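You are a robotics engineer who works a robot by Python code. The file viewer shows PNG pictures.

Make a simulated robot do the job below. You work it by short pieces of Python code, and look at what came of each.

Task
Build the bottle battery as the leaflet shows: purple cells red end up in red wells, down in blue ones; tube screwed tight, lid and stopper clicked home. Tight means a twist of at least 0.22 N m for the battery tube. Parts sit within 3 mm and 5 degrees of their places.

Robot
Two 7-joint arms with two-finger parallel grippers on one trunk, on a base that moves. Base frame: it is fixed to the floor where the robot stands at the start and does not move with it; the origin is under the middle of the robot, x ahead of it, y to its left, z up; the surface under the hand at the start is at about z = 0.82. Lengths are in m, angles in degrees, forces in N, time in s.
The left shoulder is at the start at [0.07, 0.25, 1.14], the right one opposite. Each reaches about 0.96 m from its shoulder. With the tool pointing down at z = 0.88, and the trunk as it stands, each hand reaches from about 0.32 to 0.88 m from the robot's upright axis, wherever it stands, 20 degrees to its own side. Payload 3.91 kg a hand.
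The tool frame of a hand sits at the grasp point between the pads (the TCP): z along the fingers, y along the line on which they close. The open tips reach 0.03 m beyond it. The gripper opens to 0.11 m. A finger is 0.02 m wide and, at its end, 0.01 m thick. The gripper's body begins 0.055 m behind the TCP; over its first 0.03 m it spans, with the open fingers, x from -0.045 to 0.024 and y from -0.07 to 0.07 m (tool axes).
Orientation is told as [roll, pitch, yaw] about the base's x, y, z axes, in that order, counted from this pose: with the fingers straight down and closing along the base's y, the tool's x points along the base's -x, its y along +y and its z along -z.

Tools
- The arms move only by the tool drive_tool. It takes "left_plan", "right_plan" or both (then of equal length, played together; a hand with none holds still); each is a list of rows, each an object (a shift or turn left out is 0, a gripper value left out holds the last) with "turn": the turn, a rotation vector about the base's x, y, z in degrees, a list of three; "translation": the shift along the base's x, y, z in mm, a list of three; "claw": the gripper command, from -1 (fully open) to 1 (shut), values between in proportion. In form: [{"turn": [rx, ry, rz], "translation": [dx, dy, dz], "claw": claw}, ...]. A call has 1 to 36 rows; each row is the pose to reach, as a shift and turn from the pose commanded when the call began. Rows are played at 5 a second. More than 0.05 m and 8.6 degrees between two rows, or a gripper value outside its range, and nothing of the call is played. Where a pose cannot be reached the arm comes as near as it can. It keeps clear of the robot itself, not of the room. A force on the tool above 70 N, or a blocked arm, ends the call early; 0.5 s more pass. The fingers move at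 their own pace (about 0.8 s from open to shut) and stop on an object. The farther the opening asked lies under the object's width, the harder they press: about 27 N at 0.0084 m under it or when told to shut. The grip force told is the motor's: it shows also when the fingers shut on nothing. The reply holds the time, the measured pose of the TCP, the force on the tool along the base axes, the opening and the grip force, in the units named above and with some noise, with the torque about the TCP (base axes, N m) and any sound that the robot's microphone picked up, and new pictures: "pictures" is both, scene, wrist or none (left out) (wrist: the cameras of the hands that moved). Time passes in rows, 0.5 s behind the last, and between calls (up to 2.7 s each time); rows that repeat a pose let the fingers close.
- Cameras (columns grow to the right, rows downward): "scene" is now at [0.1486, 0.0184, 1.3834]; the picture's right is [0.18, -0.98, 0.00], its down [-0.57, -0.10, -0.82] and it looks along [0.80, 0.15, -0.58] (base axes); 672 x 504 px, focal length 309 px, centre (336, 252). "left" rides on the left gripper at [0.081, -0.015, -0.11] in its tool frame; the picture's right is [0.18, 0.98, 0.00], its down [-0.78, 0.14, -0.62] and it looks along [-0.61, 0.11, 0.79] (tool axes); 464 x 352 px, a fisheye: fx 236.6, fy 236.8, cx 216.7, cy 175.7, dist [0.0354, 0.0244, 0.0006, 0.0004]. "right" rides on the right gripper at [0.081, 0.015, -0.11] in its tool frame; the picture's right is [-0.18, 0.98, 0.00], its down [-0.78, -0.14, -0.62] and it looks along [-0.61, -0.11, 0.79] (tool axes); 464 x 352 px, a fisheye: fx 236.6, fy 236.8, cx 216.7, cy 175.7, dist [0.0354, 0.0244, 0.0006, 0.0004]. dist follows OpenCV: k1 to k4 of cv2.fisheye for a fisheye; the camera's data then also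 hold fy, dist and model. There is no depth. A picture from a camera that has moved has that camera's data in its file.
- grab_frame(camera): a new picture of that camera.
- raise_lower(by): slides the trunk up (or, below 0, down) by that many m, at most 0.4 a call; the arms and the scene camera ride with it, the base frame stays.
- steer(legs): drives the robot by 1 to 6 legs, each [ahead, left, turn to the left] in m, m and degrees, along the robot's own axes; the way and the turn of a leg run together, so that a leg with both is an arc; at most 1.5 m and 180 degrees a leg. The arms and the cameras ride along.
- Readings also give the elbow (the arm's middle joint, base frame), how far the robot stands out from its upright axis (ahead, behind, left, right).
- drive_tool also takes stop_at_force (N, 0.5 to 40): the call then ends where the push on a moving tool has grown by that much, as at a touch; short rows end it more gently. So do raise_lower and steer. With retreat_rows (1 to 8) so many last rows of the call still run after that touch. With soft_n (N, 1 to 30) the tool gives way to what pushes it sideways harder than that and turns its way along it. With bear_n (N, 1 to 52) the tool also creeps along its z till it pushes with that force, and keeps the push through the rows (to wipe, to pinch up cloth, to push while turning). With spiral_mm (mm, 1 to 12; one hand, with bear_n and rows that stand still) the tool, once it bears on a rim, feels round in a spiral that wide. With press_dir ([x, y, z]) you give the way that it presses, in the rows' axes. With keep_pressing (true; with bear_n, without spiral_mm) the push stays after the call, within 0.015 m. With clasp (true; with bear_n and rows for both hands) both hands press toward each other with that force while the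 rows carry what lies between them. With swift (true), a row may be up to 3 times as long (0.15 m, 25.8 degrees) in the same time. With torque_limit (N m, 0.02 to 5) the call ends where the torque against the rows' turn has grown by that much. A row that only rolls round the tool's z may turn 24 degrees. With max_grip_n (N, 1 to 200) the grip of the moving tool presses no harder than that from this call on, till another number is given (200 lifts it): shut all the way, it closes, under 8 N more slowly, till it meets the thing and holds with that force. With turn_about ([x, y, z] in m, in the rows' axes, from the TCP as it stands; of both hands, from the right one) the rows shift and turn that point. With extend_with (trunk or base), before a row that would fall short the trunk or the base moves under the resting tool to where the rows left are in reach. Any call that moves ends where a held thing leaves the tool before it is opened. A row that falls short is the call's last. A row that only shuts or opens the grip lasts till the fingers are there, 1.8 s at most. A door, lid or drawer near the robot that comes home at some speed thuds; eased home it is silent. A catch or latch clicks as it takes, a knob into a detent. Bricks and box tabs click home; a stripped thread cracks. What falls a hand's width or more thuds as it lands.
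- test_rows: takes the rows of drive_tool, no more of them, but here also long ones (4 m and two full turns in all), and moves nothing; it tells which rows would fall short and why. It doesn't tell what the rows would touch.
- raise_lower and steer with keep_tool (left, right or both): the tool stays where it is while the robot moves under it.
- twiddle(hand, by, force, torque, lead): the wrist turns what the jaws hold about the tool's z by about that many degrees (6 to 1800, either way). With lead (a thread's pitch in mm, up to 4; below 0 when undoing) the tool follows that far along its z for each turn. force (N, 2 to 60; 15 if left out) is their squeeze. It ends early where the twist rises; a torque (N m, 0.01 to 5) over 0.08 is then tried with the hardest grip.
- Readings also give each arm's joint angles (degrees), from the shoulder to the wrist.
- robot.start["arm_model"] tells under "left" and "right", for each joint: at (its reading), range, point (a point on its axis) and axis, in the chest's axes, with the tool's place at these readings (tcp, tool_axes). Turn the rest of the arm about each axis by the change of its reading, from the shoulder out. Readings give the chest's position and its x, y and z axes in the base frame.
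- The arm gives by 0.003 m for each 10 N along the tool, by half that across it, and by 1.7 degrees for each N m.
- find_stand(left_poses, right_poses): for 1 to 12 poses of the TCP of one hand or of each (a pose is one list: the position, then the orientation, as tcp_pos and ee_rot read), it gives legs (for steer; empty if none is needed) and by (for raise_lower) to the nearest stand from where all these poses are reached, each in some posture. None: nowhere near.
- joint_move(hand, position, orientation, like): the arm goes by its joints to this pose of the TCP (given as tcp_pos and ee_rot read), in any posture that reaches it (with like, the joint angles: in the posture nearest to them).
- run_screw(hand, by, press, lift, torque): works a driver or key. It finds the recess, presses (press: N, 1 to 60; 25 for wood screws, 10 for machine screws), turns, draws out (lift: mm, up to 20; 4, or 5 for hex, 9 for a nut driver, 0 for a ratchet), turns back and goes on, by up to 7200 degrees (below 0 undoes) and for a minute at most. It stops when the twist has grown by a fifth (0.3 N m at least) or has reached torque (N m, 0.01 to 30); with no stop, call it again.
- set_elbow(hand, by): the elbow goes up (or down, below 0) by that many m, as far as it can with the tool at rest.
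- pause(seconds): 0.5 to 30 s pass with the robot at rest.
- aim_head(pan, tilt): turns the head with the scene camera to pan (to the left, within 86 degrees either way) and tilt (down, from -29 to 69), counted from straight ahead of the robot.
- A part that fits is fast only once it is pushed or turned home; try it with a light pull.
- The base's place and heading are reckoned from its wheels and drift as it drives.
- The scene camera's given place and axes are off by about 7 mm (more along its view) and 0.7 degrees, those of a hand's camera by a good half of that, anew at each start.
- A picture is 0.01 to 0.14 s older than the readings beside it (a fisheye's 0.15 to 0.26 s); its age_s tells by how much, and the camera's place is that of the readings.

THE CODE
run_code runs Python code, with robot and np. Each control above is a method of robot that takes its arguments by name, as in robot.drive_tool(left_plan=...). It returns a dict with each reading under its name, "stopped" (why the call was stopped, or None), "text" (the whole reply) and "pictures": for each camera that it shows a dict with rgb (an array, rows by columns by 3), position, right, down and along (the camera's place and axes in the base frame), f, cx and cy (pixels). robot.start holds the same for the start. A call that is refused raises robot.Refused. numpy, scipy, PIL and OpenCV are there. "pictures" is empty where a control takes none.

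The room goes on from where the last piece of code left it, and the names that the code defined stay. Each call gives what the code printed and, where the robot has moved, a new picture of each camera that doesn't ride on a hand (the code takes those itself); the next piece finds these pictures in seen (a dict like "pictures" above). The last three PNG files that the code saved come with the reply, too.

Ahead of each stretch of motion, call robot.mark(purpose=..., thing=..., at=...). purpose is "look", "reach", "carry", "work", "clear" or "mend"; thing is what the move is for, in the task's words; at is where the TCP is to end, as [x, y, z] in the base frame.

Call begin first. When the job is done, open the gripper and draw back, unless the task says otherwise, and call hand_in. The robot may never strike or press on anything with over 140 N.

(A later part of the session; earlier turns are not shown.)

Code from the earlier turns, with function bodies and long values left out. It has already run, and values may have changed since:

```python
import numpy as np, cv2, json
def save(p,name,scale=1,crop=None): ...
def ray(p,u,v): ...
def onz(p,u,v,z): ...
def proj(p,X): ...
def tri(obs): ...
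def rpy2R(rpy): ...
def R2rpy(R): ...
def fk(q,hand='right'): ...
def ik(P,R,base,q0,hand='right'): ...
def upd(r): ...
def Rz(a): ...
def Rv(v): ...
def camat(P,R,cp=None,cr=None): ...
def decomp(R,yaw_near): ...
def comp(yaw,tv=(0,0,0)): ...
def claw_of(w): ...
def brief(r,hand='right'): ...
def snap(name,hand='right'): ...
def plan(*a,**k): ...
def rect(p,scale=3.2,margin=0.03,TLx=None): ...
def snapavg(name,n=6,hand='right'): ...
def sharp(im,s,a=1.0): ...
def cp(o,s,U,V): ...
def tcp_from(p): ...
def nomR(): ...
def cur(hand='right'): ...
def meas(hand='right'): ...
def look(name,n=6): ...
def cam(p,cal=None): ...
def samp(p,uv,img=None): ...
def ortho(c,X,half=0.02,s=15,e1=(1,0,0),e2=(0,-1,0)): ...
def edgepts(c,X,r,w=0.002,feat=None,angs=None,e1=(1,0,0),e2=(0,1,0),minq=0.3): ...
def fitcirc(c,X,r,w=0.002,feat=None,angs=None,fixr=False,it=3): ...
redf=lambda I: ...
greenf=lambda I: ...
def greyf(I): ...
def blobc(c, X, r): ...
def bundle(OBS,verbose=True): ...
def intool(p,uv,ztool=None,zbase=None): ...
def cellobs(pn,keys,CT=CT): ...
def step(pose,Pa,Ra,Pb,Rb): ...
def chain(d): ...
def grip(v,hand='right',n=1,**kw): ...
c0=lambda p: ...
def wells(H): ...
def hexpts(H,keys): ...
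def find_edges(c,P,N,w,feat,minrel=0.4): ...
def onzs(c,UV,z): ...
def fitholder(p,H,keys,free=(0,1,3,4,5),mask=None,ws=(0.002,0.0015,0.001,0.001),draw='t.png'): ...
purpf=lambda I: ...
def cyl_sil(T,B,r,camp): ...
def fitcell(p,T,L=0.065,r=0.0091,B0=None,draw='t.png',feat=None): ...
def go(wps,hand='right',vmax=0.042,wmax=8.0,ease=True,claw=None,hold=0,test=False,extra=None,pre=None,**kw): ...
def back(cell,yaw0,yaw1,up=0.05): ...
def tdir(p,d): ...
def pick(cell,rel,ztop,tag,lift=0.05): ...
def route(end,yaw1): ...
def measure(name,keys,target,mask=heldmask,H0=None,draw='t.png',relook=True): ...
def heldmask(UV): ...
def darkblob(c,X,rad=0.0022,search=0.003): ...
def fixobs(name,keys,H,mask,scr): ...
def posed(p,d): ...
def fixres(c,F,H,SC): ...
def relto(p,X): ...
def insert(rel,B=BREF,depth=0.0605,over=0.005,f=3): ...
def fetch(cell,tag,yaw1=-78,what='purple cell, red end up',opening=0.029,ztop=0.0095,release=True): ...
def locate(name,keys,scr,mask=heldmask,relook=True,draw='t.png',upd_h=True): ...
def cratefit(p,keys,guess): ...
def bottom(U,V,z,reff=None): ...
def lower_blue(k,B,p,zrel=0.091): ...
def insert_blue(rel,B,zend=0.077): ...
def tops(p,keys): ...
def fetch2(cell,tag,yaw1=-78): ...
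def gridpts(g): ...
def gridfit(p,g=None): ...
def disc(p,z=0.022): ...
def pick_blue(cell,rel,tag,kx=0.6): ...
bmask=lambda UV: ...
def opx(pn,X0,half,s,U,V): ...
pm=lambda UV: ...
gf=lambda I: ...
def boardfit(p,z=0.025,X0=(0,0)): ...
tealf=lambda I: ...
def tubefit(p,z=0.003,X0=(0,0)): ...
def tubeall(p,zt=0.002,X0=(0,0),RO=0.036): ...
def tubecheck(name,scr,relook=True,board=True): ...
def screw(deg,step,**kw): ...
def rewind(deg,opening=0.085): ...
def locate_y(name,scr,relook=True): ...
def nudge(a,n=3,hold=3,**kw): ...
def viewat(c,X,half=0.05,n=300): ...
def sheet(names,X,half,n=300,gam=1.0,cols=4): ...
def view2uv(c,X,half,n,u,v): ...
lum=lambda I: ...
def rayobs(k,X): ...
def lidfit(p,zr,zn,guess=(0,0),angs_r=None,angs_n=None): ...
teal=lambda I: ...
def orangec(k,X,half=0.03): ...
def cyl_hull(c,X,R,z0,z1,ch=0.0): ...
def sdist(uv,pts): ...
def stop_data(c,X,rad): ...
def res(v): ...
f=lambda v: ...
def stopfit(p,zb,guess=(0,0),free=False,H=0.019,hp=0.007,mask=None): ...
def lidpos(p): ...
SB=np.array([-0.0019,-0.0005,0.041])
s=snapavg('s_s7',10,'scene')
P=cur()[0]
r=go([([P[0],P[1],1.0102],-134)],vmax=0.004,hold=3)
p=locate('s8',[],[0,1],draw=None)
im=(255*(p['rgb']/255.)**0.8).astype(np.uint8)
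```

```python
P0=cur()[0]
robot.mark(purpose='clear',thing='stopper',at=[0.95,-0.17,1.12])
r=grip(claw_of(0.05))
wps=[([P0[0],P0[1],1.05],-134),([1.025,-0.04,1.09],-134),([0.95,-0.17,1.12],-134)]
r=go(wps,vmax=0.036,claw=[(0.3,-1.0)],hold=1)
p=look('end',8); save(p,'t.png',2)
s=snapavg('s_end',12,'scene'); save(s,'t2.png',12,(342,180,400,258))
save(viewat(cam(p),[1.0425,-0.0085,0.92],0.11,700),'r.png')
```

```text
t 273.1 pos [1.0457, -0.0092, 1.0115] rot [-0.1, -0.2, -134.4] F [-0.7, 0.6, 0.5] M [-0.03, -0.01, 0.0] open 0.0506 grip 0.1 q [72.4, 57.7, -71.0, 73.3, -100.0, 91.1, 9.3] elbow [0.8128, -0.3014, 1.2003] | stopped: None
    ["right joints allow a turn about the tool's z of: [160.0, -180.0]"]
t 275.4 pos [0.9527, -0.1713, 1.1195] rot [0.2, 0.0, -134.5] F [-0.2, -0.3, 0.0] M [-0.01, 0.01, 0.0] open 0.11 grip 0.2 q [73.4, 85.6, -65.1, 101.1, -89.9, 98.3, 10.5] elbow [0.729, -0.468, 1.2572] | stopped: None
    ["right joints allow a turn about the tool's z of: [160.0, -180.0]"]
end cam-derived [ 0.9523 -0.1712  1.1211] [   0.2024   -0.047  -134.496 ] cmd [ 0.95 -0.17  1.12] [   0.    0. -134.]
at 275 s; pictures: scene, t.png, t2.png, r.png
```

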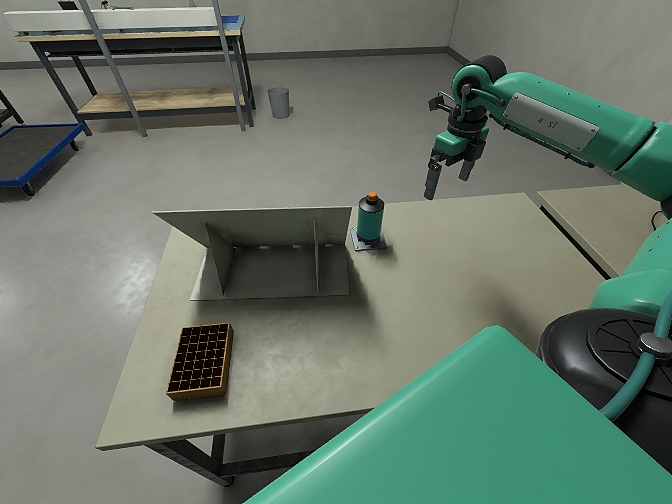

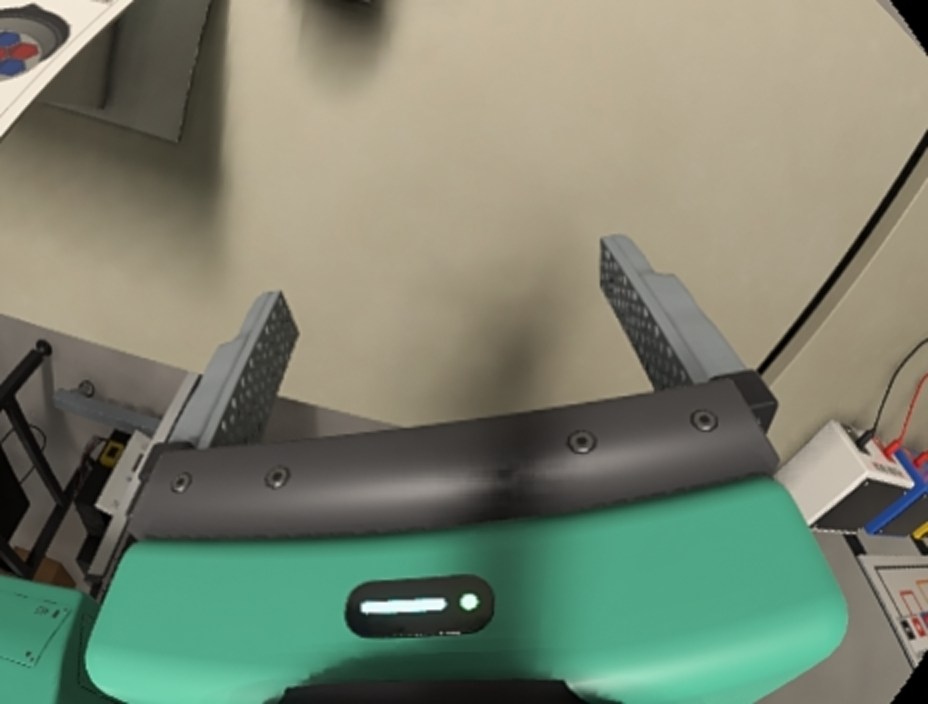

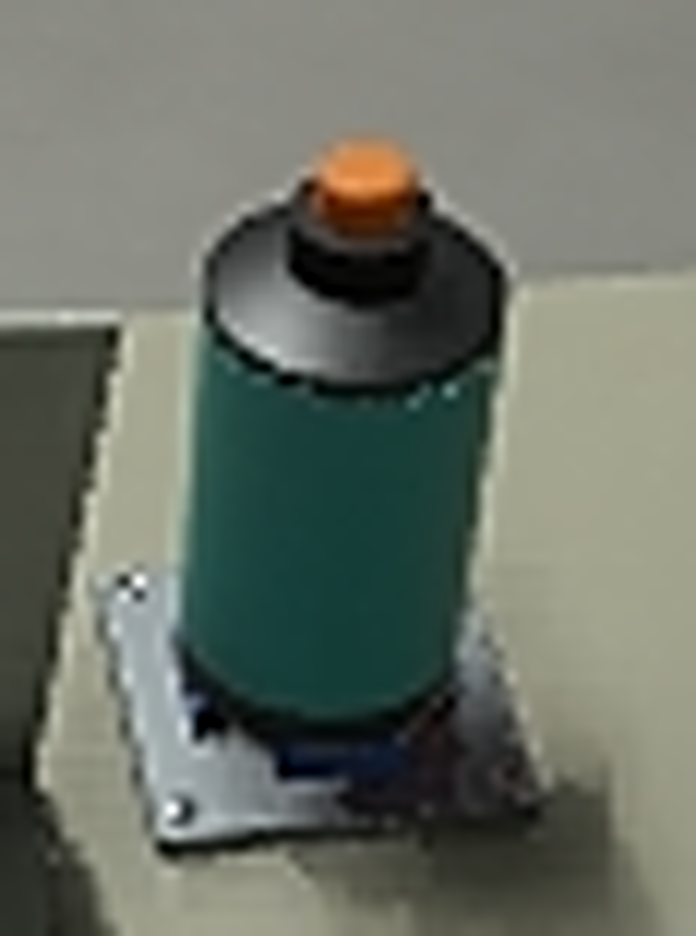

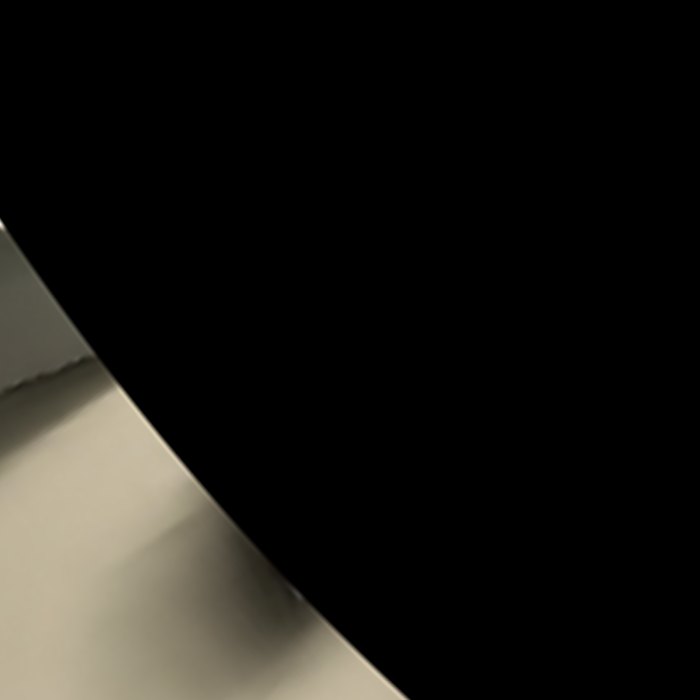

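Request:
hand_in()

```text
Handed in.
```

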